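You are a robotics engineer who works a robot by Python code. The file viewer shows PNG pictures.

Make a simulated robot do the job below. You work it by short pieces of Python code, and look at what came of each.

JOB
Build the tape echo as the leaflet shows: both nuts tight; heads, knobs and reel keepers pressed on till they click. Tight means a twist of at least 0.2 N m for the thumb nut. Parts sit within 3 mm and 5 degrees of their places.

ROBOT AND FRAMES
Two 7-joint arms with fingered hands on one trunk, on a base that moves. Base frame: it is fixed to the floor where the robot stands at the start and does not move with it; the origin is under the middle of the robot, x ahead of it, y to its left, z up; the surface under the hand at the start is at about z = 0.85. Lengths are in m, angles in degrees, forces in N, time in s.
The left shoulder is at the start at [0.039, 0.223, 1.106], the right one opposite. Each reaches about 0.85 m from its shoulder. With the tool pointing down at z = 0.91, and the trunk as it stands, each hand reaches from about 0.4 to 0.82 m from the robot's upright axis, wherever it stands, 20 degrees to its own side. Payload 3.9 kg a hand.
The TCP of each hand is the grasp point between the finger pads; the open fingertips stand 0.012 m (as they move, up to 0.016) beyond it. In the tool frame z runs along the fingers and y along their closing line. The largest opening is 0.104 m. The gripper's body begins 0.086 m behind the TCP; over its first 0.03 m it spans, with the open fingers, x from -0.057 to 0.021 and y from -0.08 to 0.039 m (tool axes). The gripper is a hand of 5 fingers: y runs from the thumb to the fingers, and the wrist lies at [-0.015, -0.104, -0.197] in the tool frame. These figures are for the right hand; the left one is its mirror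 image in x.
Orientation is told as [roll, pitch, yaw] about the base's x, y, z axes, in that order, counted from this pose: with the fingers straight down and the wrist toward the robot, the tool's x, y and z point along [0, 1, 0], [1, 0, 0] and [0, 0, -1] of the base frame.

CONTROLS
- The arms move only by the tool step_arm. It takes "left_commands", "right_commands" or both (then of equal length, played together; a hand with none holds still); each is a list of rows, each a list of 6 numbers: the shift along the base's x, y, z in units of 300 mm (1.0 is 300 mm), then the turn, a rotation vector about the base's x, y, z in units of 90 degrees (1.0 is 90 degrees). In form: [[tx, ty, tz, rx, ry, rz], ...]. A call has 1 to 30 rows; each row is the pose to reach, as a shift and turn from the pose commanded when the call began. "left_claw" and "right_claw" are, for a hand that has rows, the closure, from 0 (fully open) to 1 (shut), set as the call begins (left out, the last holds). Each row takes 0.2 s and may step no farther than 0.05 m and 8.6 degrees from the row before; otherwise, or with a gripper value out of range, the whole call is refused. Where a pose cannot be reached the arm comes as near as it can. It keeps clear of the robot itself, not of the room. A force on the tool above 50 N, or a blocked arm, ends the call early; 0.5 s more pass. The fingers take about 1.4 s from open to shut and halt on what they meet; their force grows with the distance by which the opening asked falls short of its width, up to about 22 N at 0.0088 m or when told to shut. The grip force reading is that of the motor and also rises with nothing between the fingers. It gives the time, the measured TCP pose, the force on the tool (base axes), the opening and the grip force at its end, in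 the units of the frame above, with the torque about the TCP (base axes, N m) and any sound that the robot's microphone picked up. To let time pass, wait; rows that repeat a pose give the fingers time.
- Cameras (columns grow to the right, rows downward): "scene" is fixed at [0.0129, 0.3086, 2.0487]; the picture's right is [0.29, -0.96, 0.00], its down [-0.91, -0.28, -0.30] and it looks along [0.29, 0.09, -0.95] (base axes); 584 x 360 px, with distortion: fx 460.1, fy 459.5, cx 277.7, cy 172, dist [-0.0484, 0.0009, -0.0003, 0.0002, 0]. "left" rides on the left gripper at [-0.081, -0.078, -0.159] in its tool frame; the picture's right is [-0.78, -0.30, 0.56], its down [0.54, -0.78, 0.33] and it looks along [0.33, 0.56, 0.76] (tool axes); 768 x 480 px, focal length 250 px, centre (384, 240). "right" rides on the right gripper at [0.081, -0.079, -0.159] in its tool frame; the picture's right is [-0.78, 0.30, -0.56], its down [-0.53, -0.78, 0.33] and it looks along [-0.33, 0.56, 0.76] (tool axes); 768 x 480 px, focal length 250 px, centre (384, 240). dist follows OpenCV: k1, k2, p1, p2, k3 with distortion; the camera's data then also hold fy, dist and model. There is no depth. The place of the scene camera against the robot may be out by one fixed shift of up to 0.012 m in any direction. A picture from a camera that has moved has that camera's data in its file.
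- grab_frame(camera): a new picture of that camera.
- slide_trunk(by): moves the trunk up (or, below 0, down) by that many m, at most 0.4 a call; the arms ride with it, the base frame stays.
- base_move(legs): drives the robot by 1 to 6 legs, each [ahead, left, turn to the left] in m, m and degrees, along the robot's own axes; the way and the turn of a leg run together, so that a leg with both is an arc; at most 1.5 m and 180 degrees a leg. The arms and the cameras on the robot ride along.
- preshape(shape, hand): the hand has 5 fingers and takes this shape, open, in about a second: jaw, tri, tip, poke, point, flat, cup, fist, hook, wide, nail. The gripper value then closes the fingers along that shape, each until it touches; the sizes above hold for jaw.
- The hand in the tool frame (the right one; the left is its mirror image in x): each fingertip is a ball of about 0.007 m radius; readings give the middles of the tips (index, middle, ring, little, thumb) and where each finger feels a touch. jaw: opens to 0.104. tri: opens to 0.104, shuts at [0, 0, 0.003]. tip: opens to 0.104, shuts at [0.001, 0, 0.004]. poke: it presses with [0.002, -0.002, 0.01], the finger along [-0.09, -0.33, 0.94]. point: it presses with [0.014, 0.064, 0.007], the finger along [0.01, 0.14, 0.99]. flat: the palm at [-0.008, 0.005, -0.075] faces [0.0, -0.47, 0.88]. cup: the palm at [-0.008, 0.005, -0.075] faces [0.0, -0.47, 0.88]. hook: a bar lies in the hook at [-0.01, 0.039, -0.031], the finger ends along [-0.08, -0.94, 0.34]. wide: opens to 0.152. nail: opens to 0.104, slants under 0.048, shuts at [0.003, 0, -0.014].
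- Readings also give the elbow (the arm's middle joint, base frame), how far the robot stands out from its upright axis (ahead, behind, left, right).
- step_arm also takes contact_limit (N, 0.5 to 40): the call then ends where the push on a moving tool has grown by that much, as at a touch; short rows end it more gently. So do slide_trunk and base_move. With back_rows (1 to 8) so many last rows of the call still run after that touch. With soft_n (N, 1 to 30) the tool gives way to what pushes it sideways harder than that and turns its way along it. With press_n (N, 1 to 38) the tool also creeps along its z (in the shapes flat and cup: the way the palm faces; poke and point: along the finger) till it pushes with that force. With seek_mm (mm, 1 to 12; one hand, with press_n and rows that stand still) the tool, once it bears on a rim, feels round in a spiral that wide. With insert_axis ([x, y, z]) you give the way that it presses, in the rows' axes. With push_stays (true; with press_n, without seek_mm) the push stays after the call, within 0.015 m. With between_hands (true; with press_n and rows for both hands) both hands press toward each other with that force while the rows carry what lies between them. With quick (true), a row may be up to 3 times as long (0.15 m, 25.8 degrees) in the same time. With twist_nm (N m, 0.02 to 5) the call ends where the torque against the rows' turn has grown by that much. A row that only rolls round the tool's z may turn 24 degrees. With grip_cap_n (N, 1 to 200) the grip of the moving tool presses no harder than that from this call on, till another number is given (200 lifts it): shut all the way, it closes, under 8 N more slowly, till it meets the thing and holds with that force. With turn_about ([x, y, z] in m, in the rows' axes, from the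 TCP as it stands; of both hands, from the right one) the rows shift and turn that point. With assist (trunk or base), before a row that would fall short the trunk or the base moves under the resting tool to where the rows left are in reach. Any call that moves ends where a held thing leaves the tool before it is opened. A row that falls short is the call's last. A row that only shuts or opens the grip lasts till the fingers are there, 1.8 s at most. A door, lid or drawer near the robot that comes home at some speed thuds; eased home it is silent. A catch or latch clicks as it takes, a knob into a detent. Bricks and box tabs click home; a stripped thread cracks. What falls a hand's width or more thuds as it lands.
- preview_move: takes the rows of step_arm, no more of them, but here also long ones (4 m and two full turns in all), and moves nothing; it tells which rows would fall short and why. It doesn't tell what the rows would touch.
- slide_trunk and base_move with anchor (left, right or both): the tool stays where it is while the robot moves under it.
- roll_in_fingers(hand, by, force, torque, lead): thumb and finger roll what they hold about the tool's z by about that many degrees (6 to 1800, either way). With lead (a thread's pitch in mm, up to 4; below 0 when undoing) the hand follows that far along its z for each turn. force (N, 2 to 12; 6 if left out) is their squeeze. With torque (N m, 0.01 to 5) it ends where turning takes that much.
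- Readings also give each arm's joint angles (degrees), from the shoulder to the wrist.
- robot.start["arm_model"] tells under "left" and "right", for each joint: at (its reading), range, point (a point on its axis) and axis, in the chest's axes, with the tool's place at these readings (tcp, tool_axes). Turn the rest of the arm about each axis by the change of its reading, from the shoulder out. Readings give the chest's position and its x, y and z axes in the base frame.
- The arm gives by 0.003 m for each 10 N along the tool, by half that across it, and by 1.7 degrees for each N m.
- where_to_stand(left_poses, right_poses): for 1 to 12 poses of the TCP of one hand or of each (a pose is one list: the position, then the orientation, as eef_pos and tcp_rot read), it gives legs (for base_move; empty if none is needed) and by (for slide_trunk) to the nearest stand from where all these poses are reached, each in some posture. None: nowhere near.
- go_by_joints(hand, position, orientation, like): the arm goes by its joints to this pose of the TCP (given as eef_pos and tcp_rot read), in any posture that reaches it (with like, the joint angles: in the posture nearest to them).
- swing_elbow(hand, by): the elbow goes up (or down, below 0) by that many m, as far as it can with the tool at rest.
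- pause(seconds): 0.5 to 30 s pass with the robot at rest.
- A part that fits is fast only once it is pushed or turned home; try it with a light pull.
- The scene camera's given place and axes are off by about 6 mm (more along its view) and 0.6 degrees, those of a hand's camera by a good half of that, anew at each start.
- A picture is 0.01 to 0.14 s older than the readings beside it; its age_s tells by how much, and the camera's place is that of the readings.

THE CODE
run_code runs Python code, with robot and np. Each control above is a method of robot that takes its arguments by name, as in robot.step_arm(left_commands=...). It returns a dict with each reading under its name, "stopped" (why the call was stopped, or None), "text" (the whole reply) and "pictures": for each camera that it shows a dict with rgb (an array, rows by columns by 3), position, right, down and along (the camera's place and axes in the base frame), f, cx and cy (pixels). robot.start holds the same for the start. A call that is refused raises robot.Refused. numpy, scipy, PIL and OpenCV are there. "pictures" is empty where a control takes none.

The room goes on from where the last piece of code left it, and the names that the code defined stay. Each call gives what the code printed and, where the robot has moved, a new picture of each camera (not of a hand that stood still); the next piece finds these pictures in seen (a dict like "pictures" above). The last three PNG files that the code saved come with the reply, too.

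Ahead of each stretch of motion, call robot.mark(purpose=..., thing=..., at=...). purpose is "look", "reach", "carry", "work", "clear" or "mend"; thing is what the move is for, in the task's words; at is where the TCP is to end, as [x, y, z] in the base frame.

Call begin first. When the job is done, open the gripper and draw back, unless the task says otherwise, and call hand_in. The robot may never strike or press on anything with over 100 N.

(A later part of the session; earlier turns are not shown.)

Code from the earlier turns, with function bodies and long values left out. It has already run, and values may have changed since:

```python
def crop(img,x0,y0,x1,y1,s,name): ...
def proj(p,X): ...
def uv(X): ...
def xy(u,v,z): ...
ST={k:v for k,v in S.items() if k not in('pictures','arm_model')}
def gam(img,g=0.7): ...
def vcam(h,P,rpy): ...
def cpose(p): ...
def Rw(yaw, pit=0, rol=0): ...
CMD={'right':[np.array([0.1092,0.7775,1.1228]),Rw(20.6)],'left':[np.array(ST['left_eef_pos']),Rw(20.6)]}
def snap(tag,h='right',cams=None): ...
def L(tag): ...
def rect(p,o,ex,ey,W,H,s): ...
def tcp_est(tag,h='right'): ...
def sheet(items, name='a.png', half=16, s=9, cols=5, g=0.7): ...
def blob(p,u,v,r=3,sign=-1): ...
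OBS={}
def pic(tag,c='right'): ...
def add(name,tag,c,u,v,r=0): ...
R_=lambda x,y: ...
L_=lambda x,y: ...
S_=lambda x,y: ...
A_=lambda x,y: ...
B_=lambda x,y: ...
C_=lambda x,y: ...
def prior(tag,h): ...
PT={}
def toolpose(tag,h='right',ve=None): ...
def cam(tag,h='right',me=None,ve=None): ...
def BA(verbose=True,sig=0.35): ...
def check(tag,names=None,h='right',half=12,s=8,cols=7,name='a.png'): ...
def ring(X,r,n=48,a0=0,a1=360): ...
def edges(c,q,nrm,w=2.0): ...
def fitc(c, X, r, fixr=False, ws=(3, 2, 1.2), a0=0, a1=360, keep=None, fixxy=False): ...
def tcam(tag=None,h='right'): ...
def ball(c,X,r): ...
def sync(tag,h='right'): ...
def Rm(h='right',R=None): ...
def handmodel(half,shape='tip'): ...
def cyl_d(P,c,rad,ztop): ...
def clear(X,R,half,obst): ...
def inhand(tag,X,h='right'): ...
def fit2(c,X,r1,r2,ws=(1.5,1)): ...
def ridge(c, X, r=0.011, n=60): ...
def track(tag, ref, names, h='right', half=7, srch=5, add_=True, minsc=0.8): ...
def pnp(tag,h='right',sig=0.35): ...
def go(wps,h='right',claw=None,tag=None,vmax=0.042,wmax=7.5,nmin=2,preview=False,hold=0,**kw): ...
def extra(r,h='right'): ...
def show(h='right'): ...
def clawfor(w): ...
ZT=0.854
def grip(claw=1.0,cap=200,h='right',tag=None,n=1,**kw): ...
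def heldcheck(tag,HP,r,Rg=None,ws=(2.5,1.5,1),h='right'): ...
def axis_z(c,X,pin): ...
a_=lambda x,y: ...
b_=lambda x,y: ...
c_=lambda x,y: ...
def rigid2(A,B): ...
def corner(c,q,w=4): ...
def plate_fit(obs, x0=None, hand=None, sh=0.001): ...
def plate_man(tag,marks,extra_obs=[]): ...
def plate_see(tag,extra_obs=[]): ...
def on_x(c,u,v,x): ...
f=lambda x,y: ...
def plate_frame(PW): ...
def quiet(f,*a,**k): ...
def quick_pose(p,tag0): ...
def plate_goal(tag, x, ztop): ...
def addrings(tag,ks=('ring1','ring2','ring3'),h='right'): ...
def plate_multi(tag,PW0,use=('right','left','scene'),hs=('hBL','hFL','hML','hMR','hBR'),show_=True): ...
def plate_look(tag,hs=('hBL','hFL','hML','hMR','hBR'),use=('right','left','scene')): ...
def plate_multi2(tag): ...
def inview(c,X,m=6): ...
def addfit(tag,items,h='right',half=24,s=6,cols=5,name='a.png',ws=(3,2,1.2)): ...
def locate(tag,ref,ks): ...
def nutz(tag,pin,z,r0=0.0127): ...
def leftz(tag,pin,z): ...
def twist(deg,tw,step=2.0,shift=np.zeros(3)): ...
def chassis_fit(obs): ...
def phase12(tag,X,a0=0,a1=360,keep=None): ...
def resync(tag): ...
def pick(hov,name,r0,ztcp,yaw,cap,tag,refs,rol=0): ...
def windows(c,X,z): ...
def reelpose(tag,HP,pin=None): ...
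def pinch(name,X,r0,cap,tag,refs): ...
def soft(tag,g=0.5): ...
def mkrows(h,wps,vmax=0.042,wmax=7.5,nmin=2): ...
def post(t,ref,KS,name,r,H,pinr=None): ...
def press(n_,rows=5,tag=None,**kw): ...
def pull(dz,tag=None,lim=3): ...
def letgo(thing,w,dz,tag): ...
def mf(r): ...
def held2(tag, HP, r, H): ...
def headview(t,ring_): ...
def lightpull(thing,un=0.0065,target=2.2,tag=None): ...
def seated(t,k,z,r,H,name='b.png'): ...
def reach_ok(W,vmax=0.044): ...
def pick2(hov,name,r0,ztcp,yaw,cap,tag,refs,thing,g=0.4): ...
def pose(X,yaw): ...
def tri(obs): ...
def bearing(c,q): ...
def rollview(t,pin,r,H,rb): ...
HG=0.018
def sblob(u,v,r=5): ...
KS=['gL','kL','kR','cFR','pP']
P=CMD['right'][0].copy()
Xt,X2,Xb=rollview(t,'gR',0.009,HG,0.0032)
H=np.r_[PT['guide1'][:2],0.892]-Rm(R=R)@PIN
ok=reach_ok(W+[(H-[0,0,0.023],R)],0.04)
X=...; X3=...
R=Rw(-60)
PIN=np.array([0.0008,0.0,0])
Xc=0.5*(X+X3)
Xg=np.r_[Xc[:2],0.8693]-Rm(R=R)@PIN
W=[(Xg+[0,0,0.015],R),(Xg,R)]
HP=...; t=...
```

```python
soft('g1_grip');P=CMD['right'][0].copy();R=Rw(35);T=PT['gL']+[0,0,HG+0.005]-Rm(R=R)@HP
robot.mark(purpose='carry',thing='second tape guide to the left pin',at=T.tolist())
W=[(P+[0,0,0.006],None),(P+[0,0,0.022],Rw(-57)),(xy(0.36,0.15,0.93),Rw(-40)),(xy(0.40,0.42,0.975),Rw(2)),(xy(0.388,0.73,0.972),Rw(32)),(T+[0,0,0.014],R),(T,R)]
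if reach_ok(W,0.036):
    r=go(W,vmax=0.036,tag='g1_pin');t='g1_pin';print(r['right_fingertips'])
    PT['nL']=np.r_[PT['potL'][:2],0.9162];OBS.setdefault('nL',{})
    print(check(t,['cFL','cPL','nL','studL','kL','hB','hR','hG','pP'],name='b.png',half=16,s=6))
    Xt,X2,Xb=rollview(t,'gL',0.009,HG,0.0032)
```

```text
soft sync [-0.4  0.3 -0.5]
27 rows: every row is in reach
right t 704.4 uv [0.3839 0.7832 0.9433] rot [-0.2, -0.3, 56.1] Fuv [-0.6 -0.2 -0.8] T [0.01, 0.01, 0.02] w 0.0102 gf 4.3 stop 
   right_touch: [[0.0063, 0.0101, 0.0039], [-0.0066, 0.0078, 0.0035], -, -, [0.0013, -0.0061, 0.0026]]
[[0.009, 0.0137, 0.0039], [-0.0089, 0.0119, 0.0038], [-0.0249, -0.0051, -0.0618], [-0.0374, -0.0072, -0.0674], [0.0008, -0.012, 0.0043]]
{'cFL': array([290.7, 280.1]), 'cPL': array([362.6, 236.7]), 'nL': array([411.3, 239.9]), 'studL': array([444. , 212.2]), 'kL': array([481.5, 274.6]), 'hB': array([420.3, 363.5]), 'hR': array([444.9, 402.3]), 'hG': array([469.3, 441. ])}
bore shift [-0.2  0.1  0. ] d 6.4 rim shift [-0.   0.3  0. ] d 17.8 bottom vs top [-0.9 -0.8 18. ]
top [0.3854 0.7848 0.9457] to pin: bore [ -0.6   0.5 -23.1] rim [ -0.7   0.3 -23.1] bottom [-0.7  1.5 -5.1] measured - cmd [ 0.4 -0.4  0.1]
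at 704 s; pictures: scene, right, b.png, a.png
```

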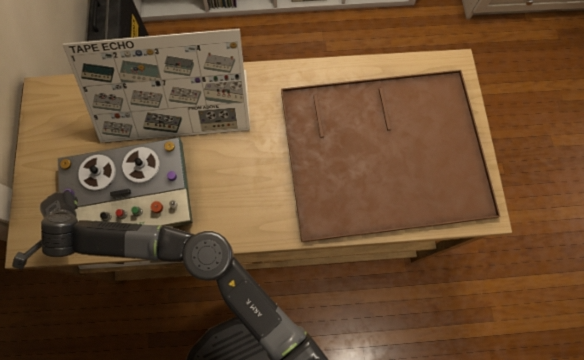

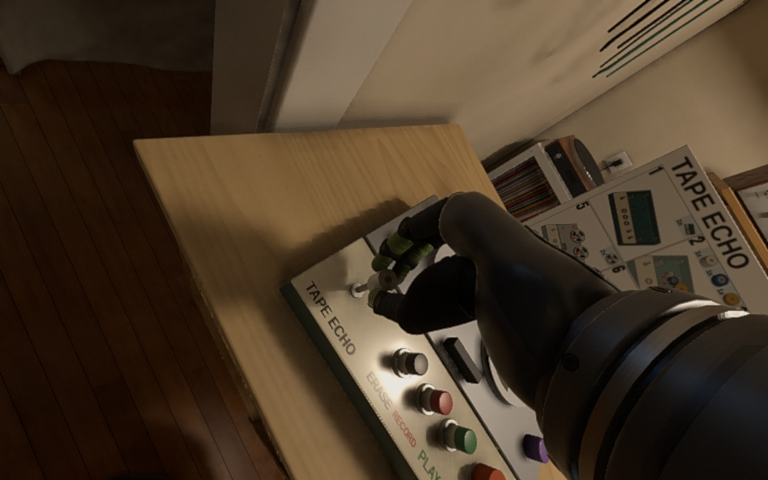

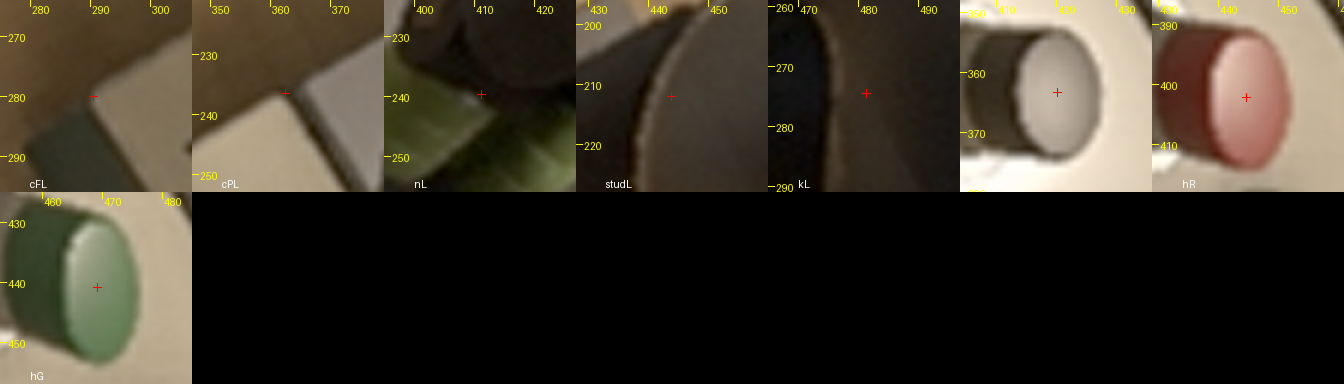

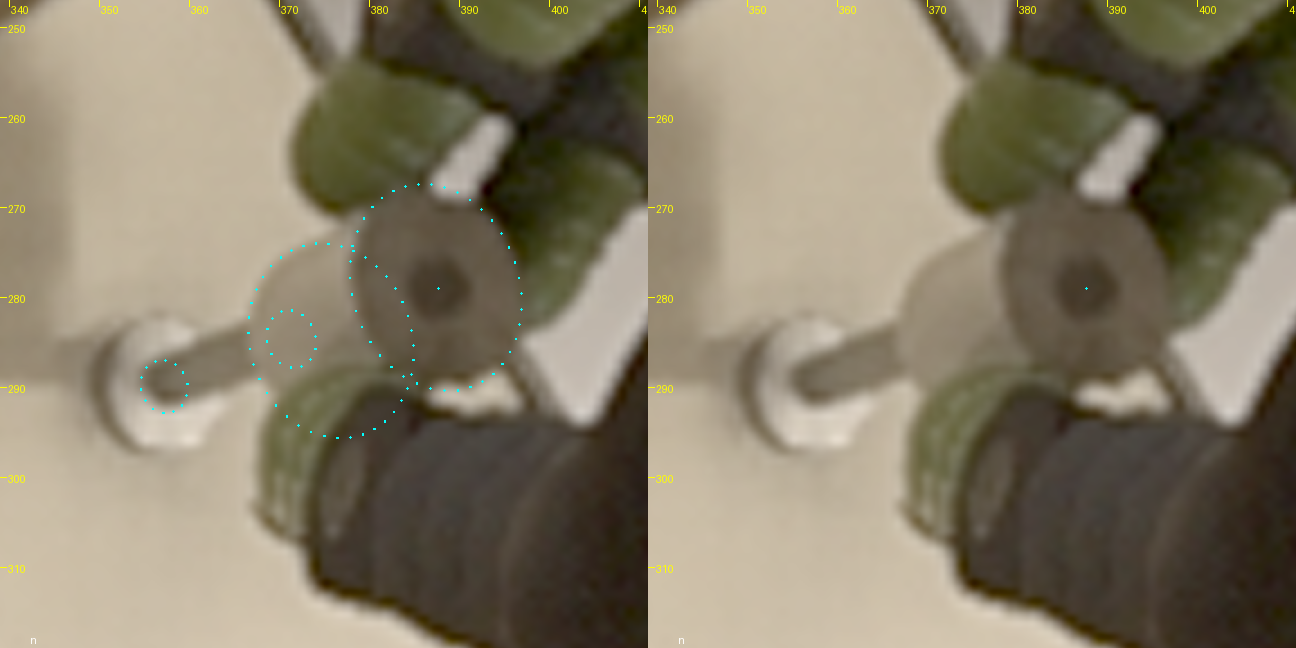

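```python
add('hB',t,'right',420.6,364.0);add('hR',t,'right',445.6,402.6);add('hG',t,'right',469.9,441.8);add('cFL',t,'right',290.2,280.6);pnp(t)
Xt,X2,Xb=rollview(t,'gL',0.009,HG,0.0032);HP=inhand(t,Xt);HB=inhand(t,0.7*(Xt-[0,0,HG])+0.3*Xb)
d=(PT['gL']-toolpose(t)[0]-toolpose(t)[1]@HB)*0.45;d[2]=0;P=CMD['right'][0].copy();print(uv(d)*1000)
robot.mark(purpose='carry',thing='second tape guide onto the left pin',at=(P+d-[0,0,0.029]).tolist())
r=go([(P+d-[0,0,0.002],None),(P+d-[0,0,0.012],None)],vmax=0.002,contact_limit=1.8,tag='g1_in');t='g1_in'
KS=['hB','hR','hG','cFL'];locate(t,'g1_pin',KS);Xt,X2,Xb=rollview(t,'gL',0.009,HG,0.0032)
print('bottom to pin',(uv(PT['gL']-toolpose(t)[0]-toolpose(t)[1]@HB)*1000).round(1))
```

```text
pnp [ 0.4  0.2 -0.6] [ 0.03  0.01 -0.03] {'cFL': [0.3, -0.2], 'hR': [-0.3, 0.3], 'hG': [-0.0, -0.1], 'hB': [0.0, -0.0]}
bore shift [-0.2  0.1  0. ] d 6.4 rim shift [-0.   0.3  0. ] d 17.8 bottom vs top [-0.9 -0.8 18. ]
top [0.3858 0.7849 0.9451] to pin: bore [ -1.    0.3 -22.5] rim [ -1.1   0.1 -22.5] bottom [-1.1  1.3 -4.5] measured - cmd [ 0.8 -0.3 -0.5]
[-0.4725  0.281   0.    ]
right t 706.7 uv [0.3837 0.7829 0.9312] rot [-0.3, -0.2, 56.1] Fuv [-0.8  0.4 -0.1] T [0.0, 0.0, -0.03] w 0.0115 gf 2.9 stop 
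   right_touch: [[0.0051, 0.0102, 0.0042], [-0.0048, 0.0095, 0.0039], -, -, [0.0008, -0.0058, 0.0033]]
{'hB': ([-0.25, 0.5], 0.98), 'hR': ([0.25, 1.25], 1.0), 'hG': ([0.25, 0.75], 0.99), 'cFL': ([-0.25, 0.75], 0.99)}
pnp [ 0.5  0.3 -0.2] [ 0.03  0.01 -0.03] {'cFL': [0.2, -0.2], 'hR': [-0.4, -0.1], 'hG': [-0.1, 0.0], 'hB': [0.3, 0.2]}
bore shift [-0.3 -0.5 -0. ] d 6.2 rim shift [0.1 0.4 0. ] d 17.5 bottom vs top [-0.  -0.7 18. ]
top [0.385  0.7847 0.9332] to pin: bore [ -0.2   0.5 -10.6] rim [ -0.7  -0.3 -10.6] bottom [-0.2  0.1  7.4] measured - cmd [ 0.7 -0.2 -0.4]
bottom to pin [-0.4  0.3  7.4]
at 707 s; pictures: scene, right, a.png
```

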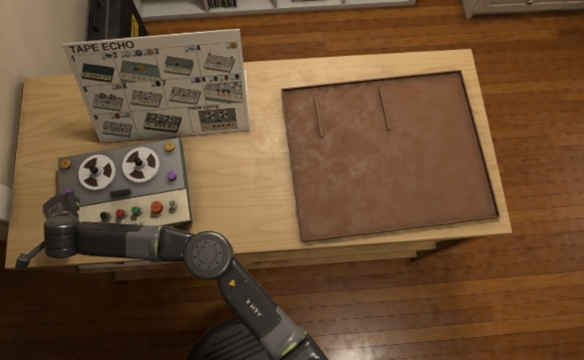

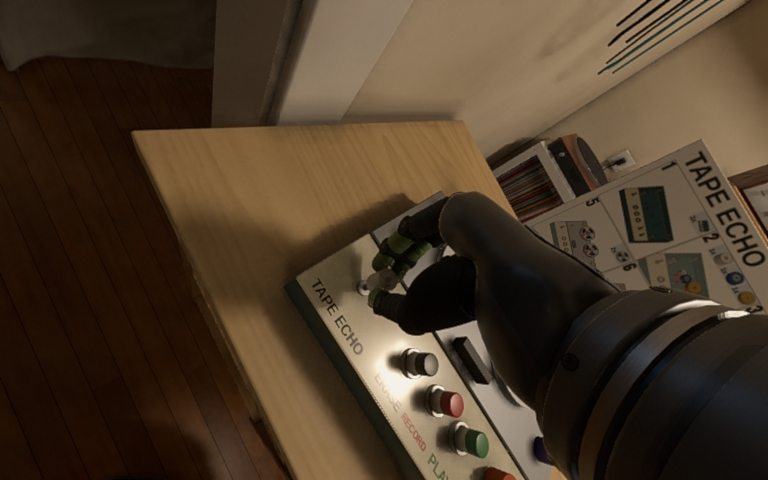

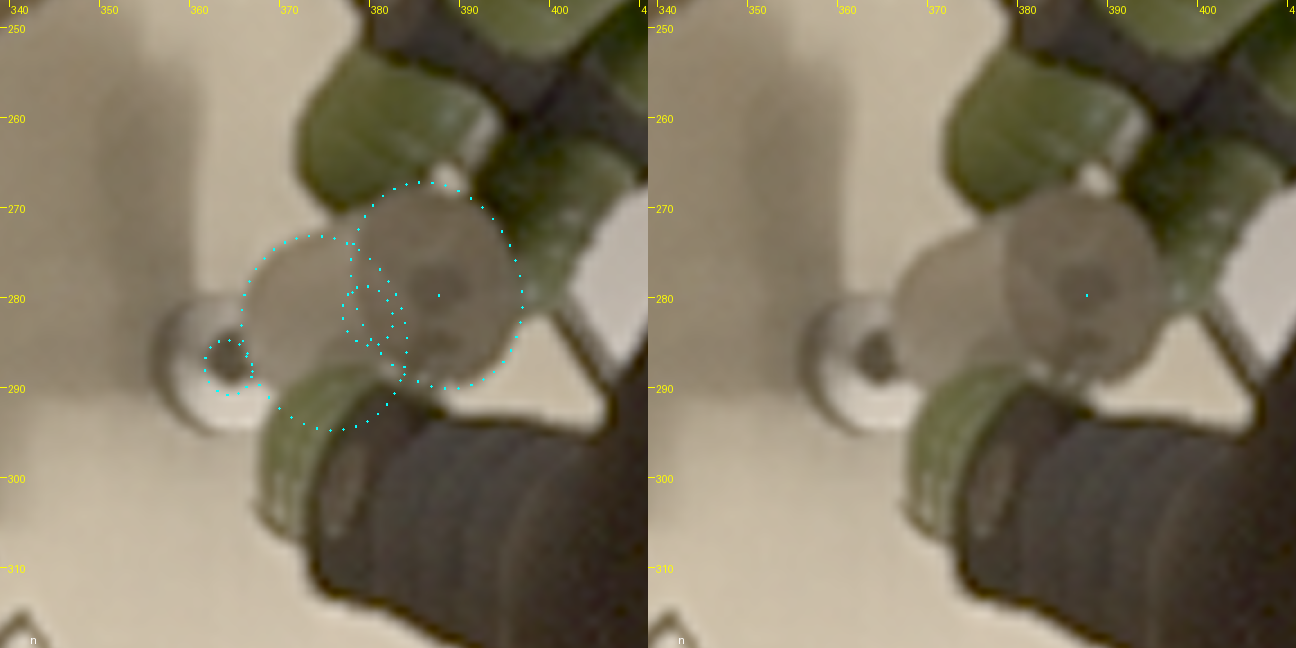

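```python
P=CMD['right'][0].copy()
r=go([(P-[0,0,0.017],None)],vmax=0.004,contact_limit=2.5,tag='g1_dn2');t='g1_dn2'
locate(t,'g1_in',KS);Xt,X2,Xb=rollview(t,'gL',0.009,HG,0.0032)
if Xt[2]<0.9195:
    sync(t);letgo('left tape guide',0.032,0.045,'g1_up');t='g1_up';locate(t,'g1_pin',KS);resync(t);seated(t,'gL',0.9165,0.009,HG)
```

```text
right t 708.3 uv [0.3846 0.7849 0.9144] rot [-0.3, -0.2, 56.0] Fuv [-0.4 -1.   0.8] T [-0.03, -0.02, -0.01] w 0.0115 gf 3.1 stop 
   right_touch: [[0.005, 0.0091, 0.0038], [-0.0049, 0.0086, 0.0044], -, -, [0.0012, -0.0057, 0.0029]]
{'hB': ([-0.5, -1.25], 0.97), 'hR': ([0.0, 0.0], 1.0), 'hG': ([0.25, 0.25], 0.98), 'cFL': ([-0.5, -1.0], 0.99)}
pnp [ 0.4 -0.7 -0.6] [0.03 0.02 0.02] {'cFL': [0.0, -0.0], 'hR': [-0.4, -0.3], 'hG': [-0.2, -0.3], 'hB': [0.7, 1.1]}
bore shift [-0.5 -0.1  0. ] d 6.0 rim shift [0.2 0.3 0. ] d 17.7 bottom vs top [-0.1 -0.3 18. ]
top [0.386  0.7848 0.916 ] to pin: bore [-1.2  0.4  6.6] rim [-1.1 -0.5  6.6] bottom [-1.  -0.3 24.6] measured - cmd [ 1.3 -0.1 -0.6]
sync [ 1.3 -0.1 -0.6] rot err [ 0.07 -0.25  0.06]
right t 711.4 uv [0.3833 0.7836 0.9599] rot [-0.2, -0.3, 56.0] Fuv [ 0.2 -0.4  0.5] T [0.02, 0.02, -0.01] w 0.0295 gf 0.0 stop 
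{'hB': ([0.25, 1.0], 0.93), 'hR': ([-0.25, 0.75], 0.99), 'hG': ([-0.5, 1.5], 0.99), 'cFL': ([-1.0, 0.75], 0.99)}
pnp [ 1.   0.3 -0.3] [ 0.01 -0.01 -0.01] {'cFL': [0.5, -0.2], 'hR': [-0.2, 0.6], 'hG': [0.4, -0.4], 'hB': [-0.5, -0.1]}
sync [-0.5 -0.3  0.6] rot err [ 0.12 -0.25  0.03]
gL top off [0.  0.3 0. ] d 18.1
at 711 s; pictures: scene, right, a.png, b.png
```

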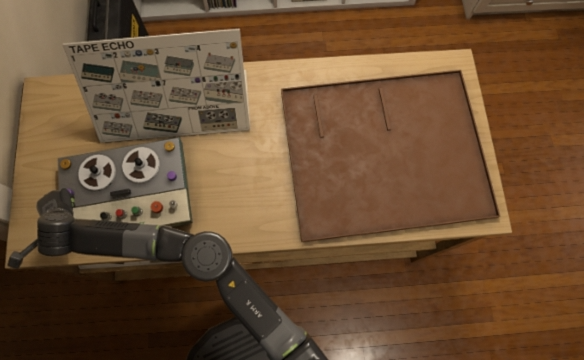

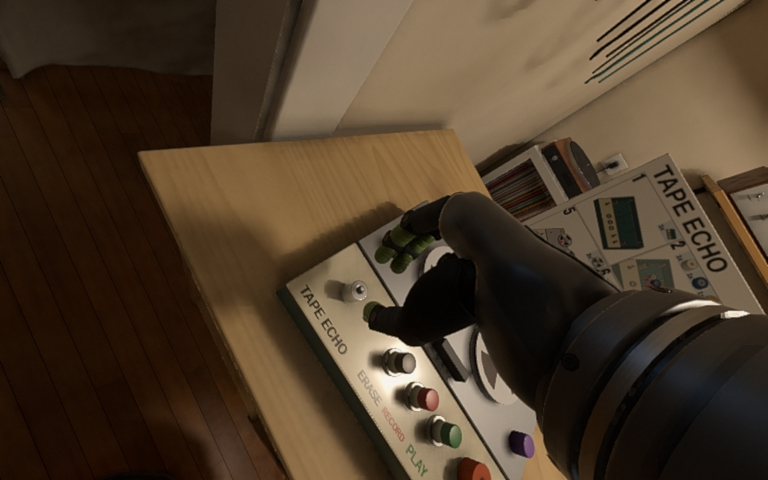

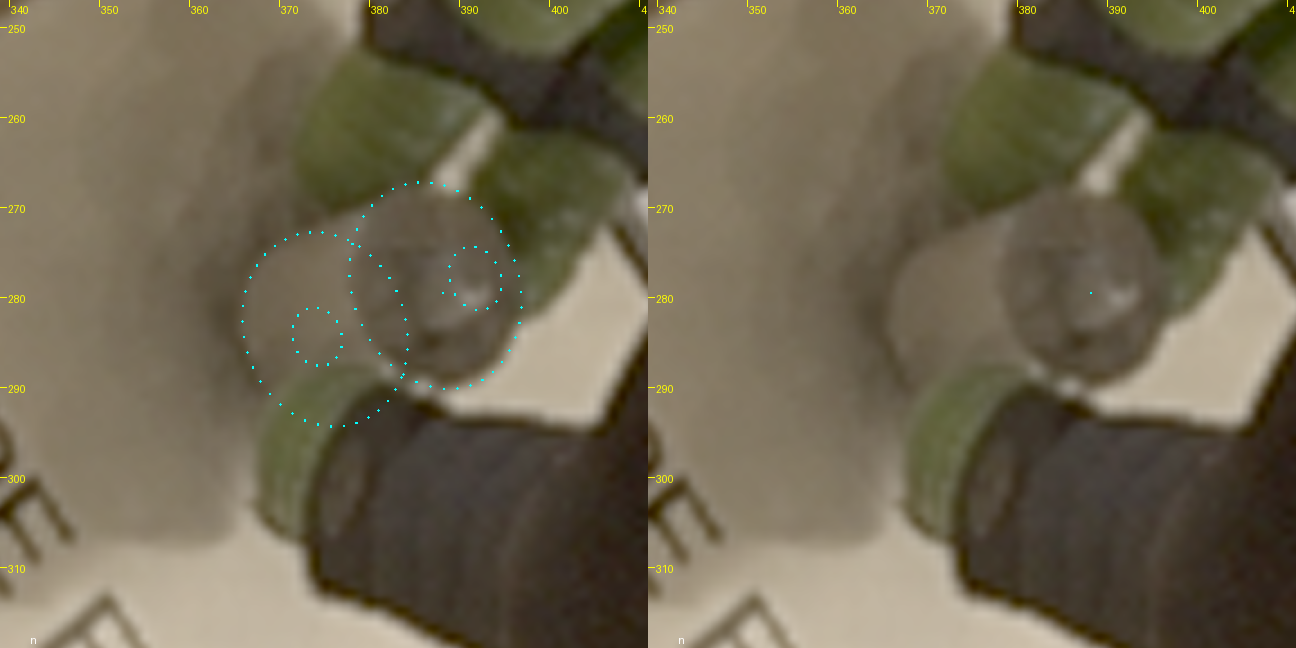

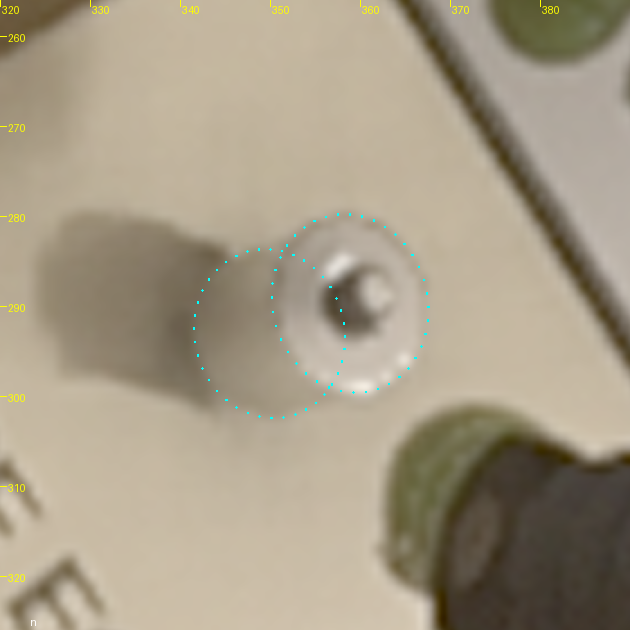

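```python
T=xy(0.35,0.43,1.05);P=CMD['right'][0].copy()
W=[(P+[0,0,0.025],None),(xy(0.365,0.66,1.035),Rw(31)),(T,Rw(24))]
if reach_ok(W,0.04):
    robot.mark(purpose='clear',thing='tape echo',at=T.tolist())
    r=go(W,vmax=0.04,claw=0.0,grip_cap_n=200,tag='end');pc=snap('endall',cams=['right','left','scene']);t='end'
    locate(t,'g2_up',['kL','kR','cFR'])
    c=cam(t);it=[]
    for k,z,r_,H_ in(('spL',0.9355,0.0086,0.016),('spR',0.9355,0.0086,0.016),('potL',0.9162,0.011,0.017),('potR',0.9162,0.011,0.017),('ring1',0.921,0.0088,0.02),('ring2',0.921,0.0088,0.02),('ring3',0.921,0.0088,0.02),('gL',0.9165,0.009,0.018),('pP',0.9165,0.014,0.018),('gR',0.9165,0.009,0.018),('studL',0.913,0.0125,0.0),('studR',0.913,0.0125,0.0)):
        X0=np.r_[PT[k][:2],z];it.append((k,c,*proj(c,X0-[0,0,H_/2]),[proj(c,ring(X0,r_,24))]))
    sheet(it,'a.png',half=20,s=6,cols=6,g=0.6)
    crop(gam(pc['right']['rgb'],0.7),100,30,460,330,4,'b.png');crop(gam(pc['left']['rgb'],0.7),420,0,730,200,5,'c.png')
```

```text
15 rows: every row is in reach
right t 715.1 uv [0.3495 0.4305 1.0511] rot [0.0, 0.2, 45.3] Fuv [-0.1  0.  -0.6] T [0.02, 0.01, -0.01] w 0.1032 gf 0.1 stop 
{'kL': ([-1.25, 0.5], 0.94), 'kR': ([-0.5, -0.5], 0.94), 'cFR': ([-0.5, -0.25], 0.79)}
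pnp [ 0.4 -0.6  0.1] [ 0.02  0.   -0.06] {'kL': [0.8, -0.6], 'kR': [-0.4, 0.9]}
at 715 s; pictures: scene, right, a.png, b.png, c.png
```

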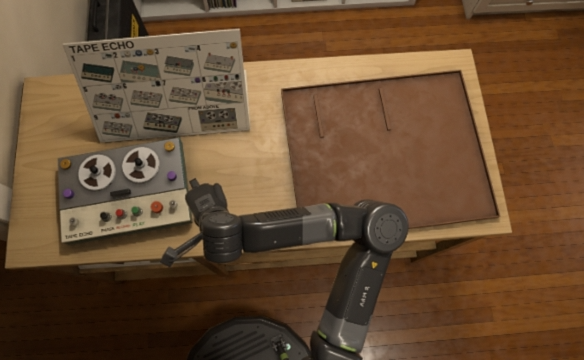

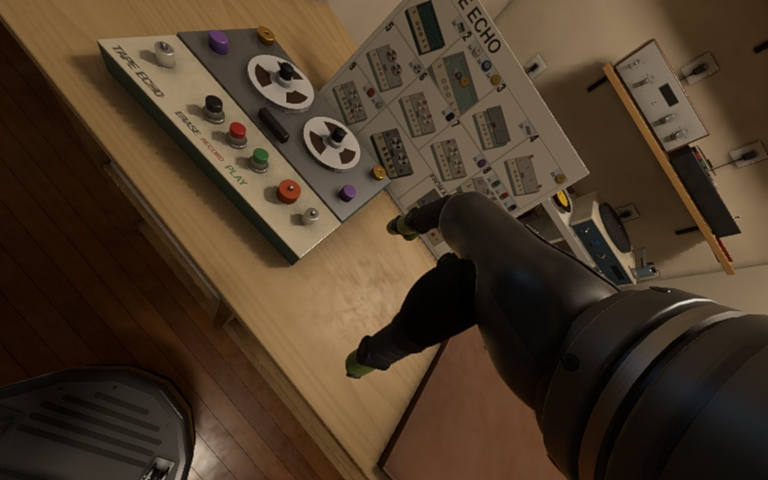

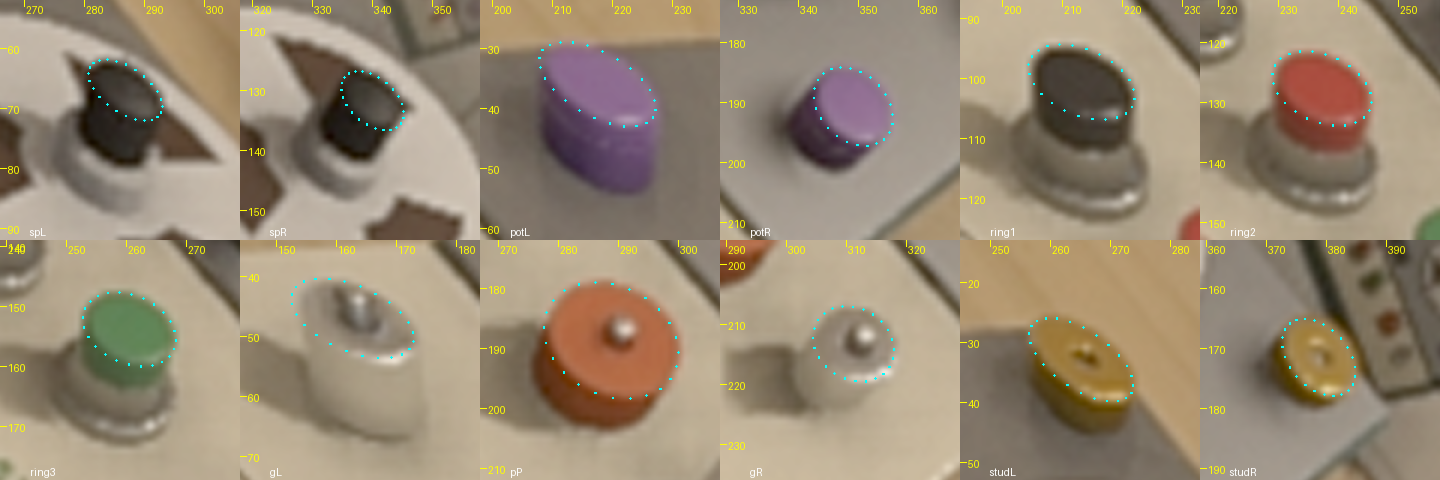

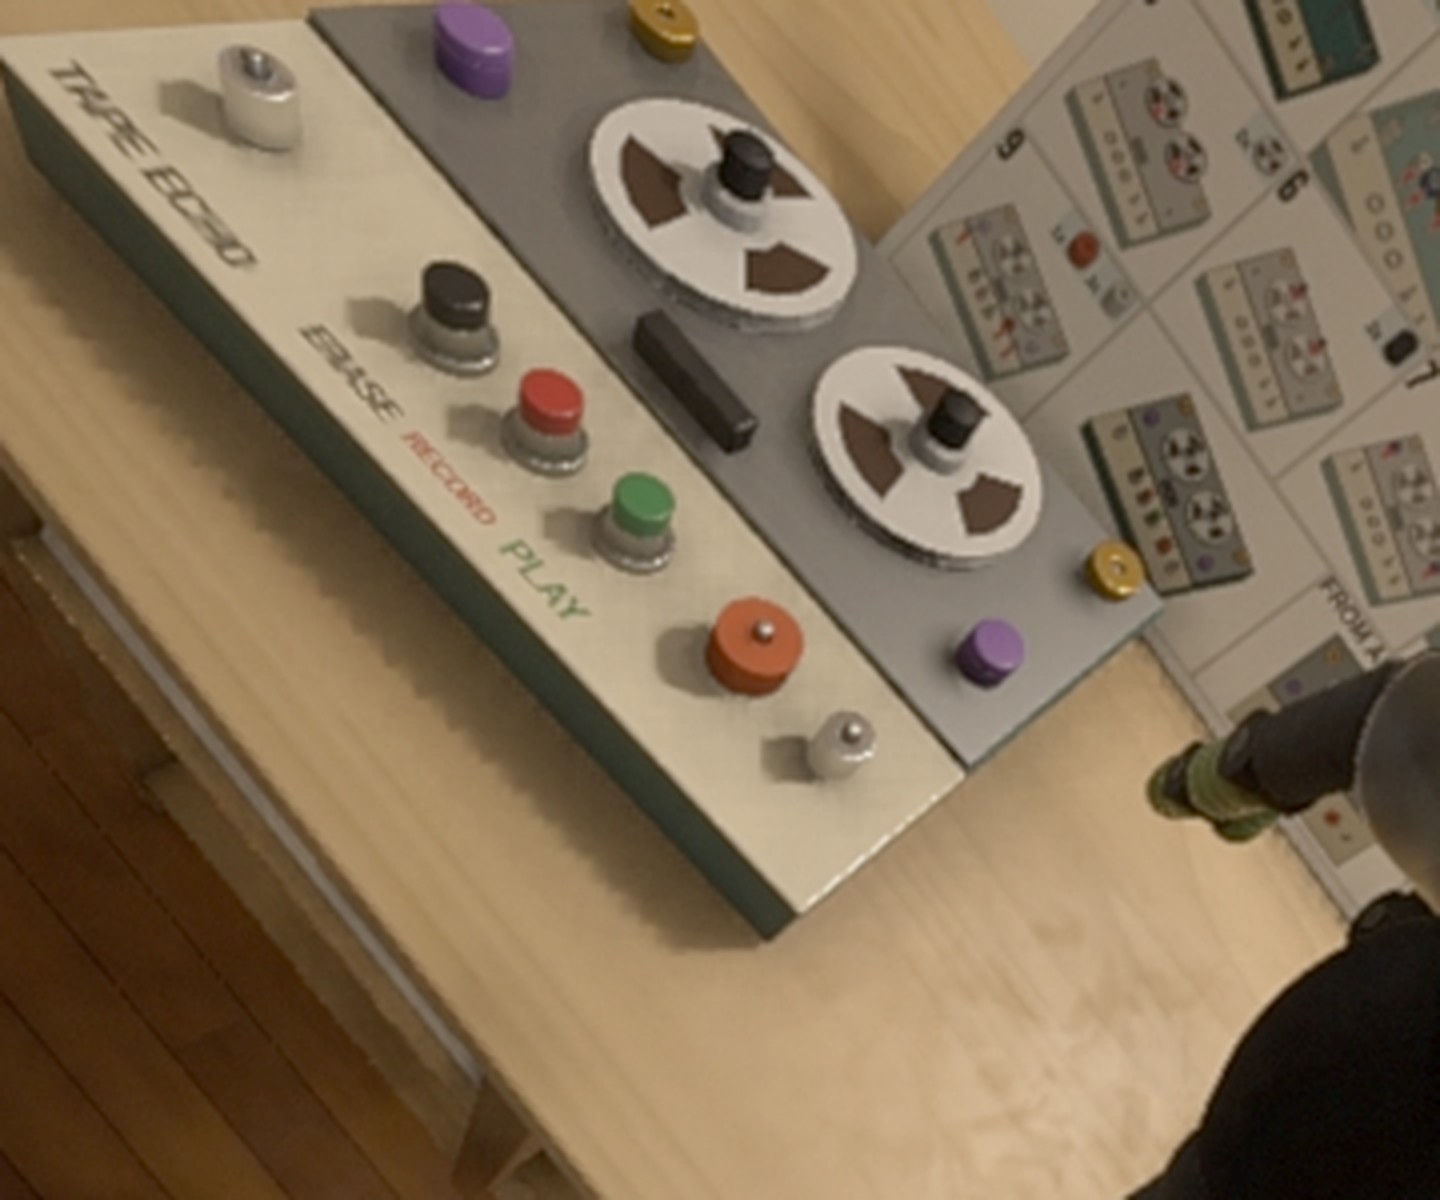

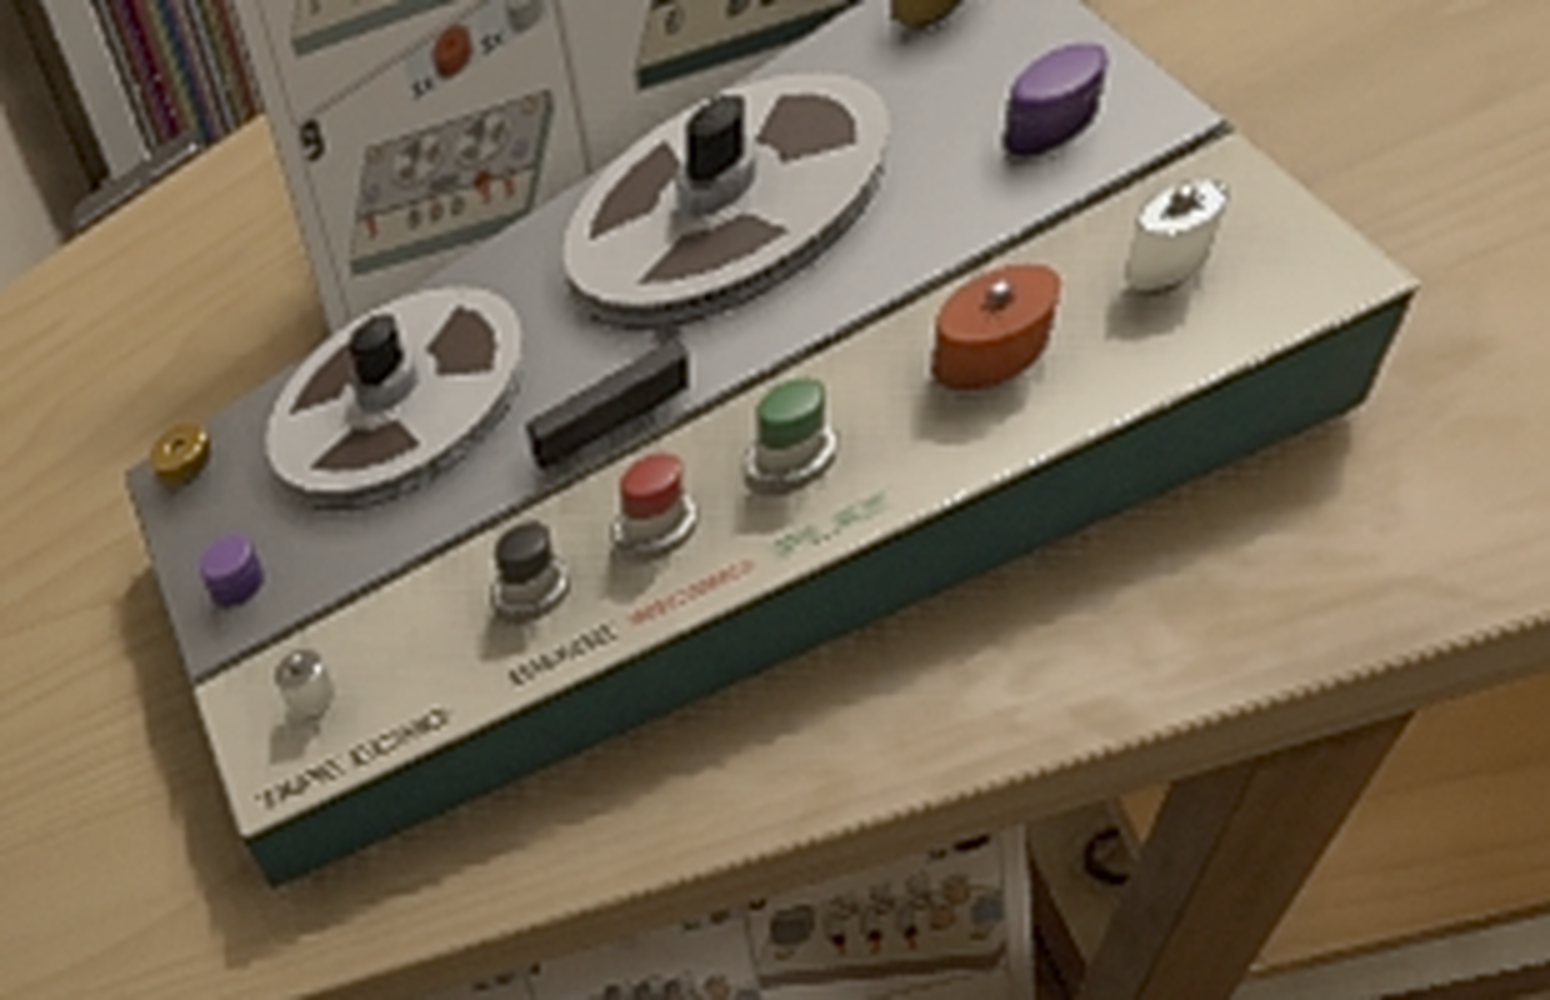

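Request:
hand_in()

```text
Handed in.
```

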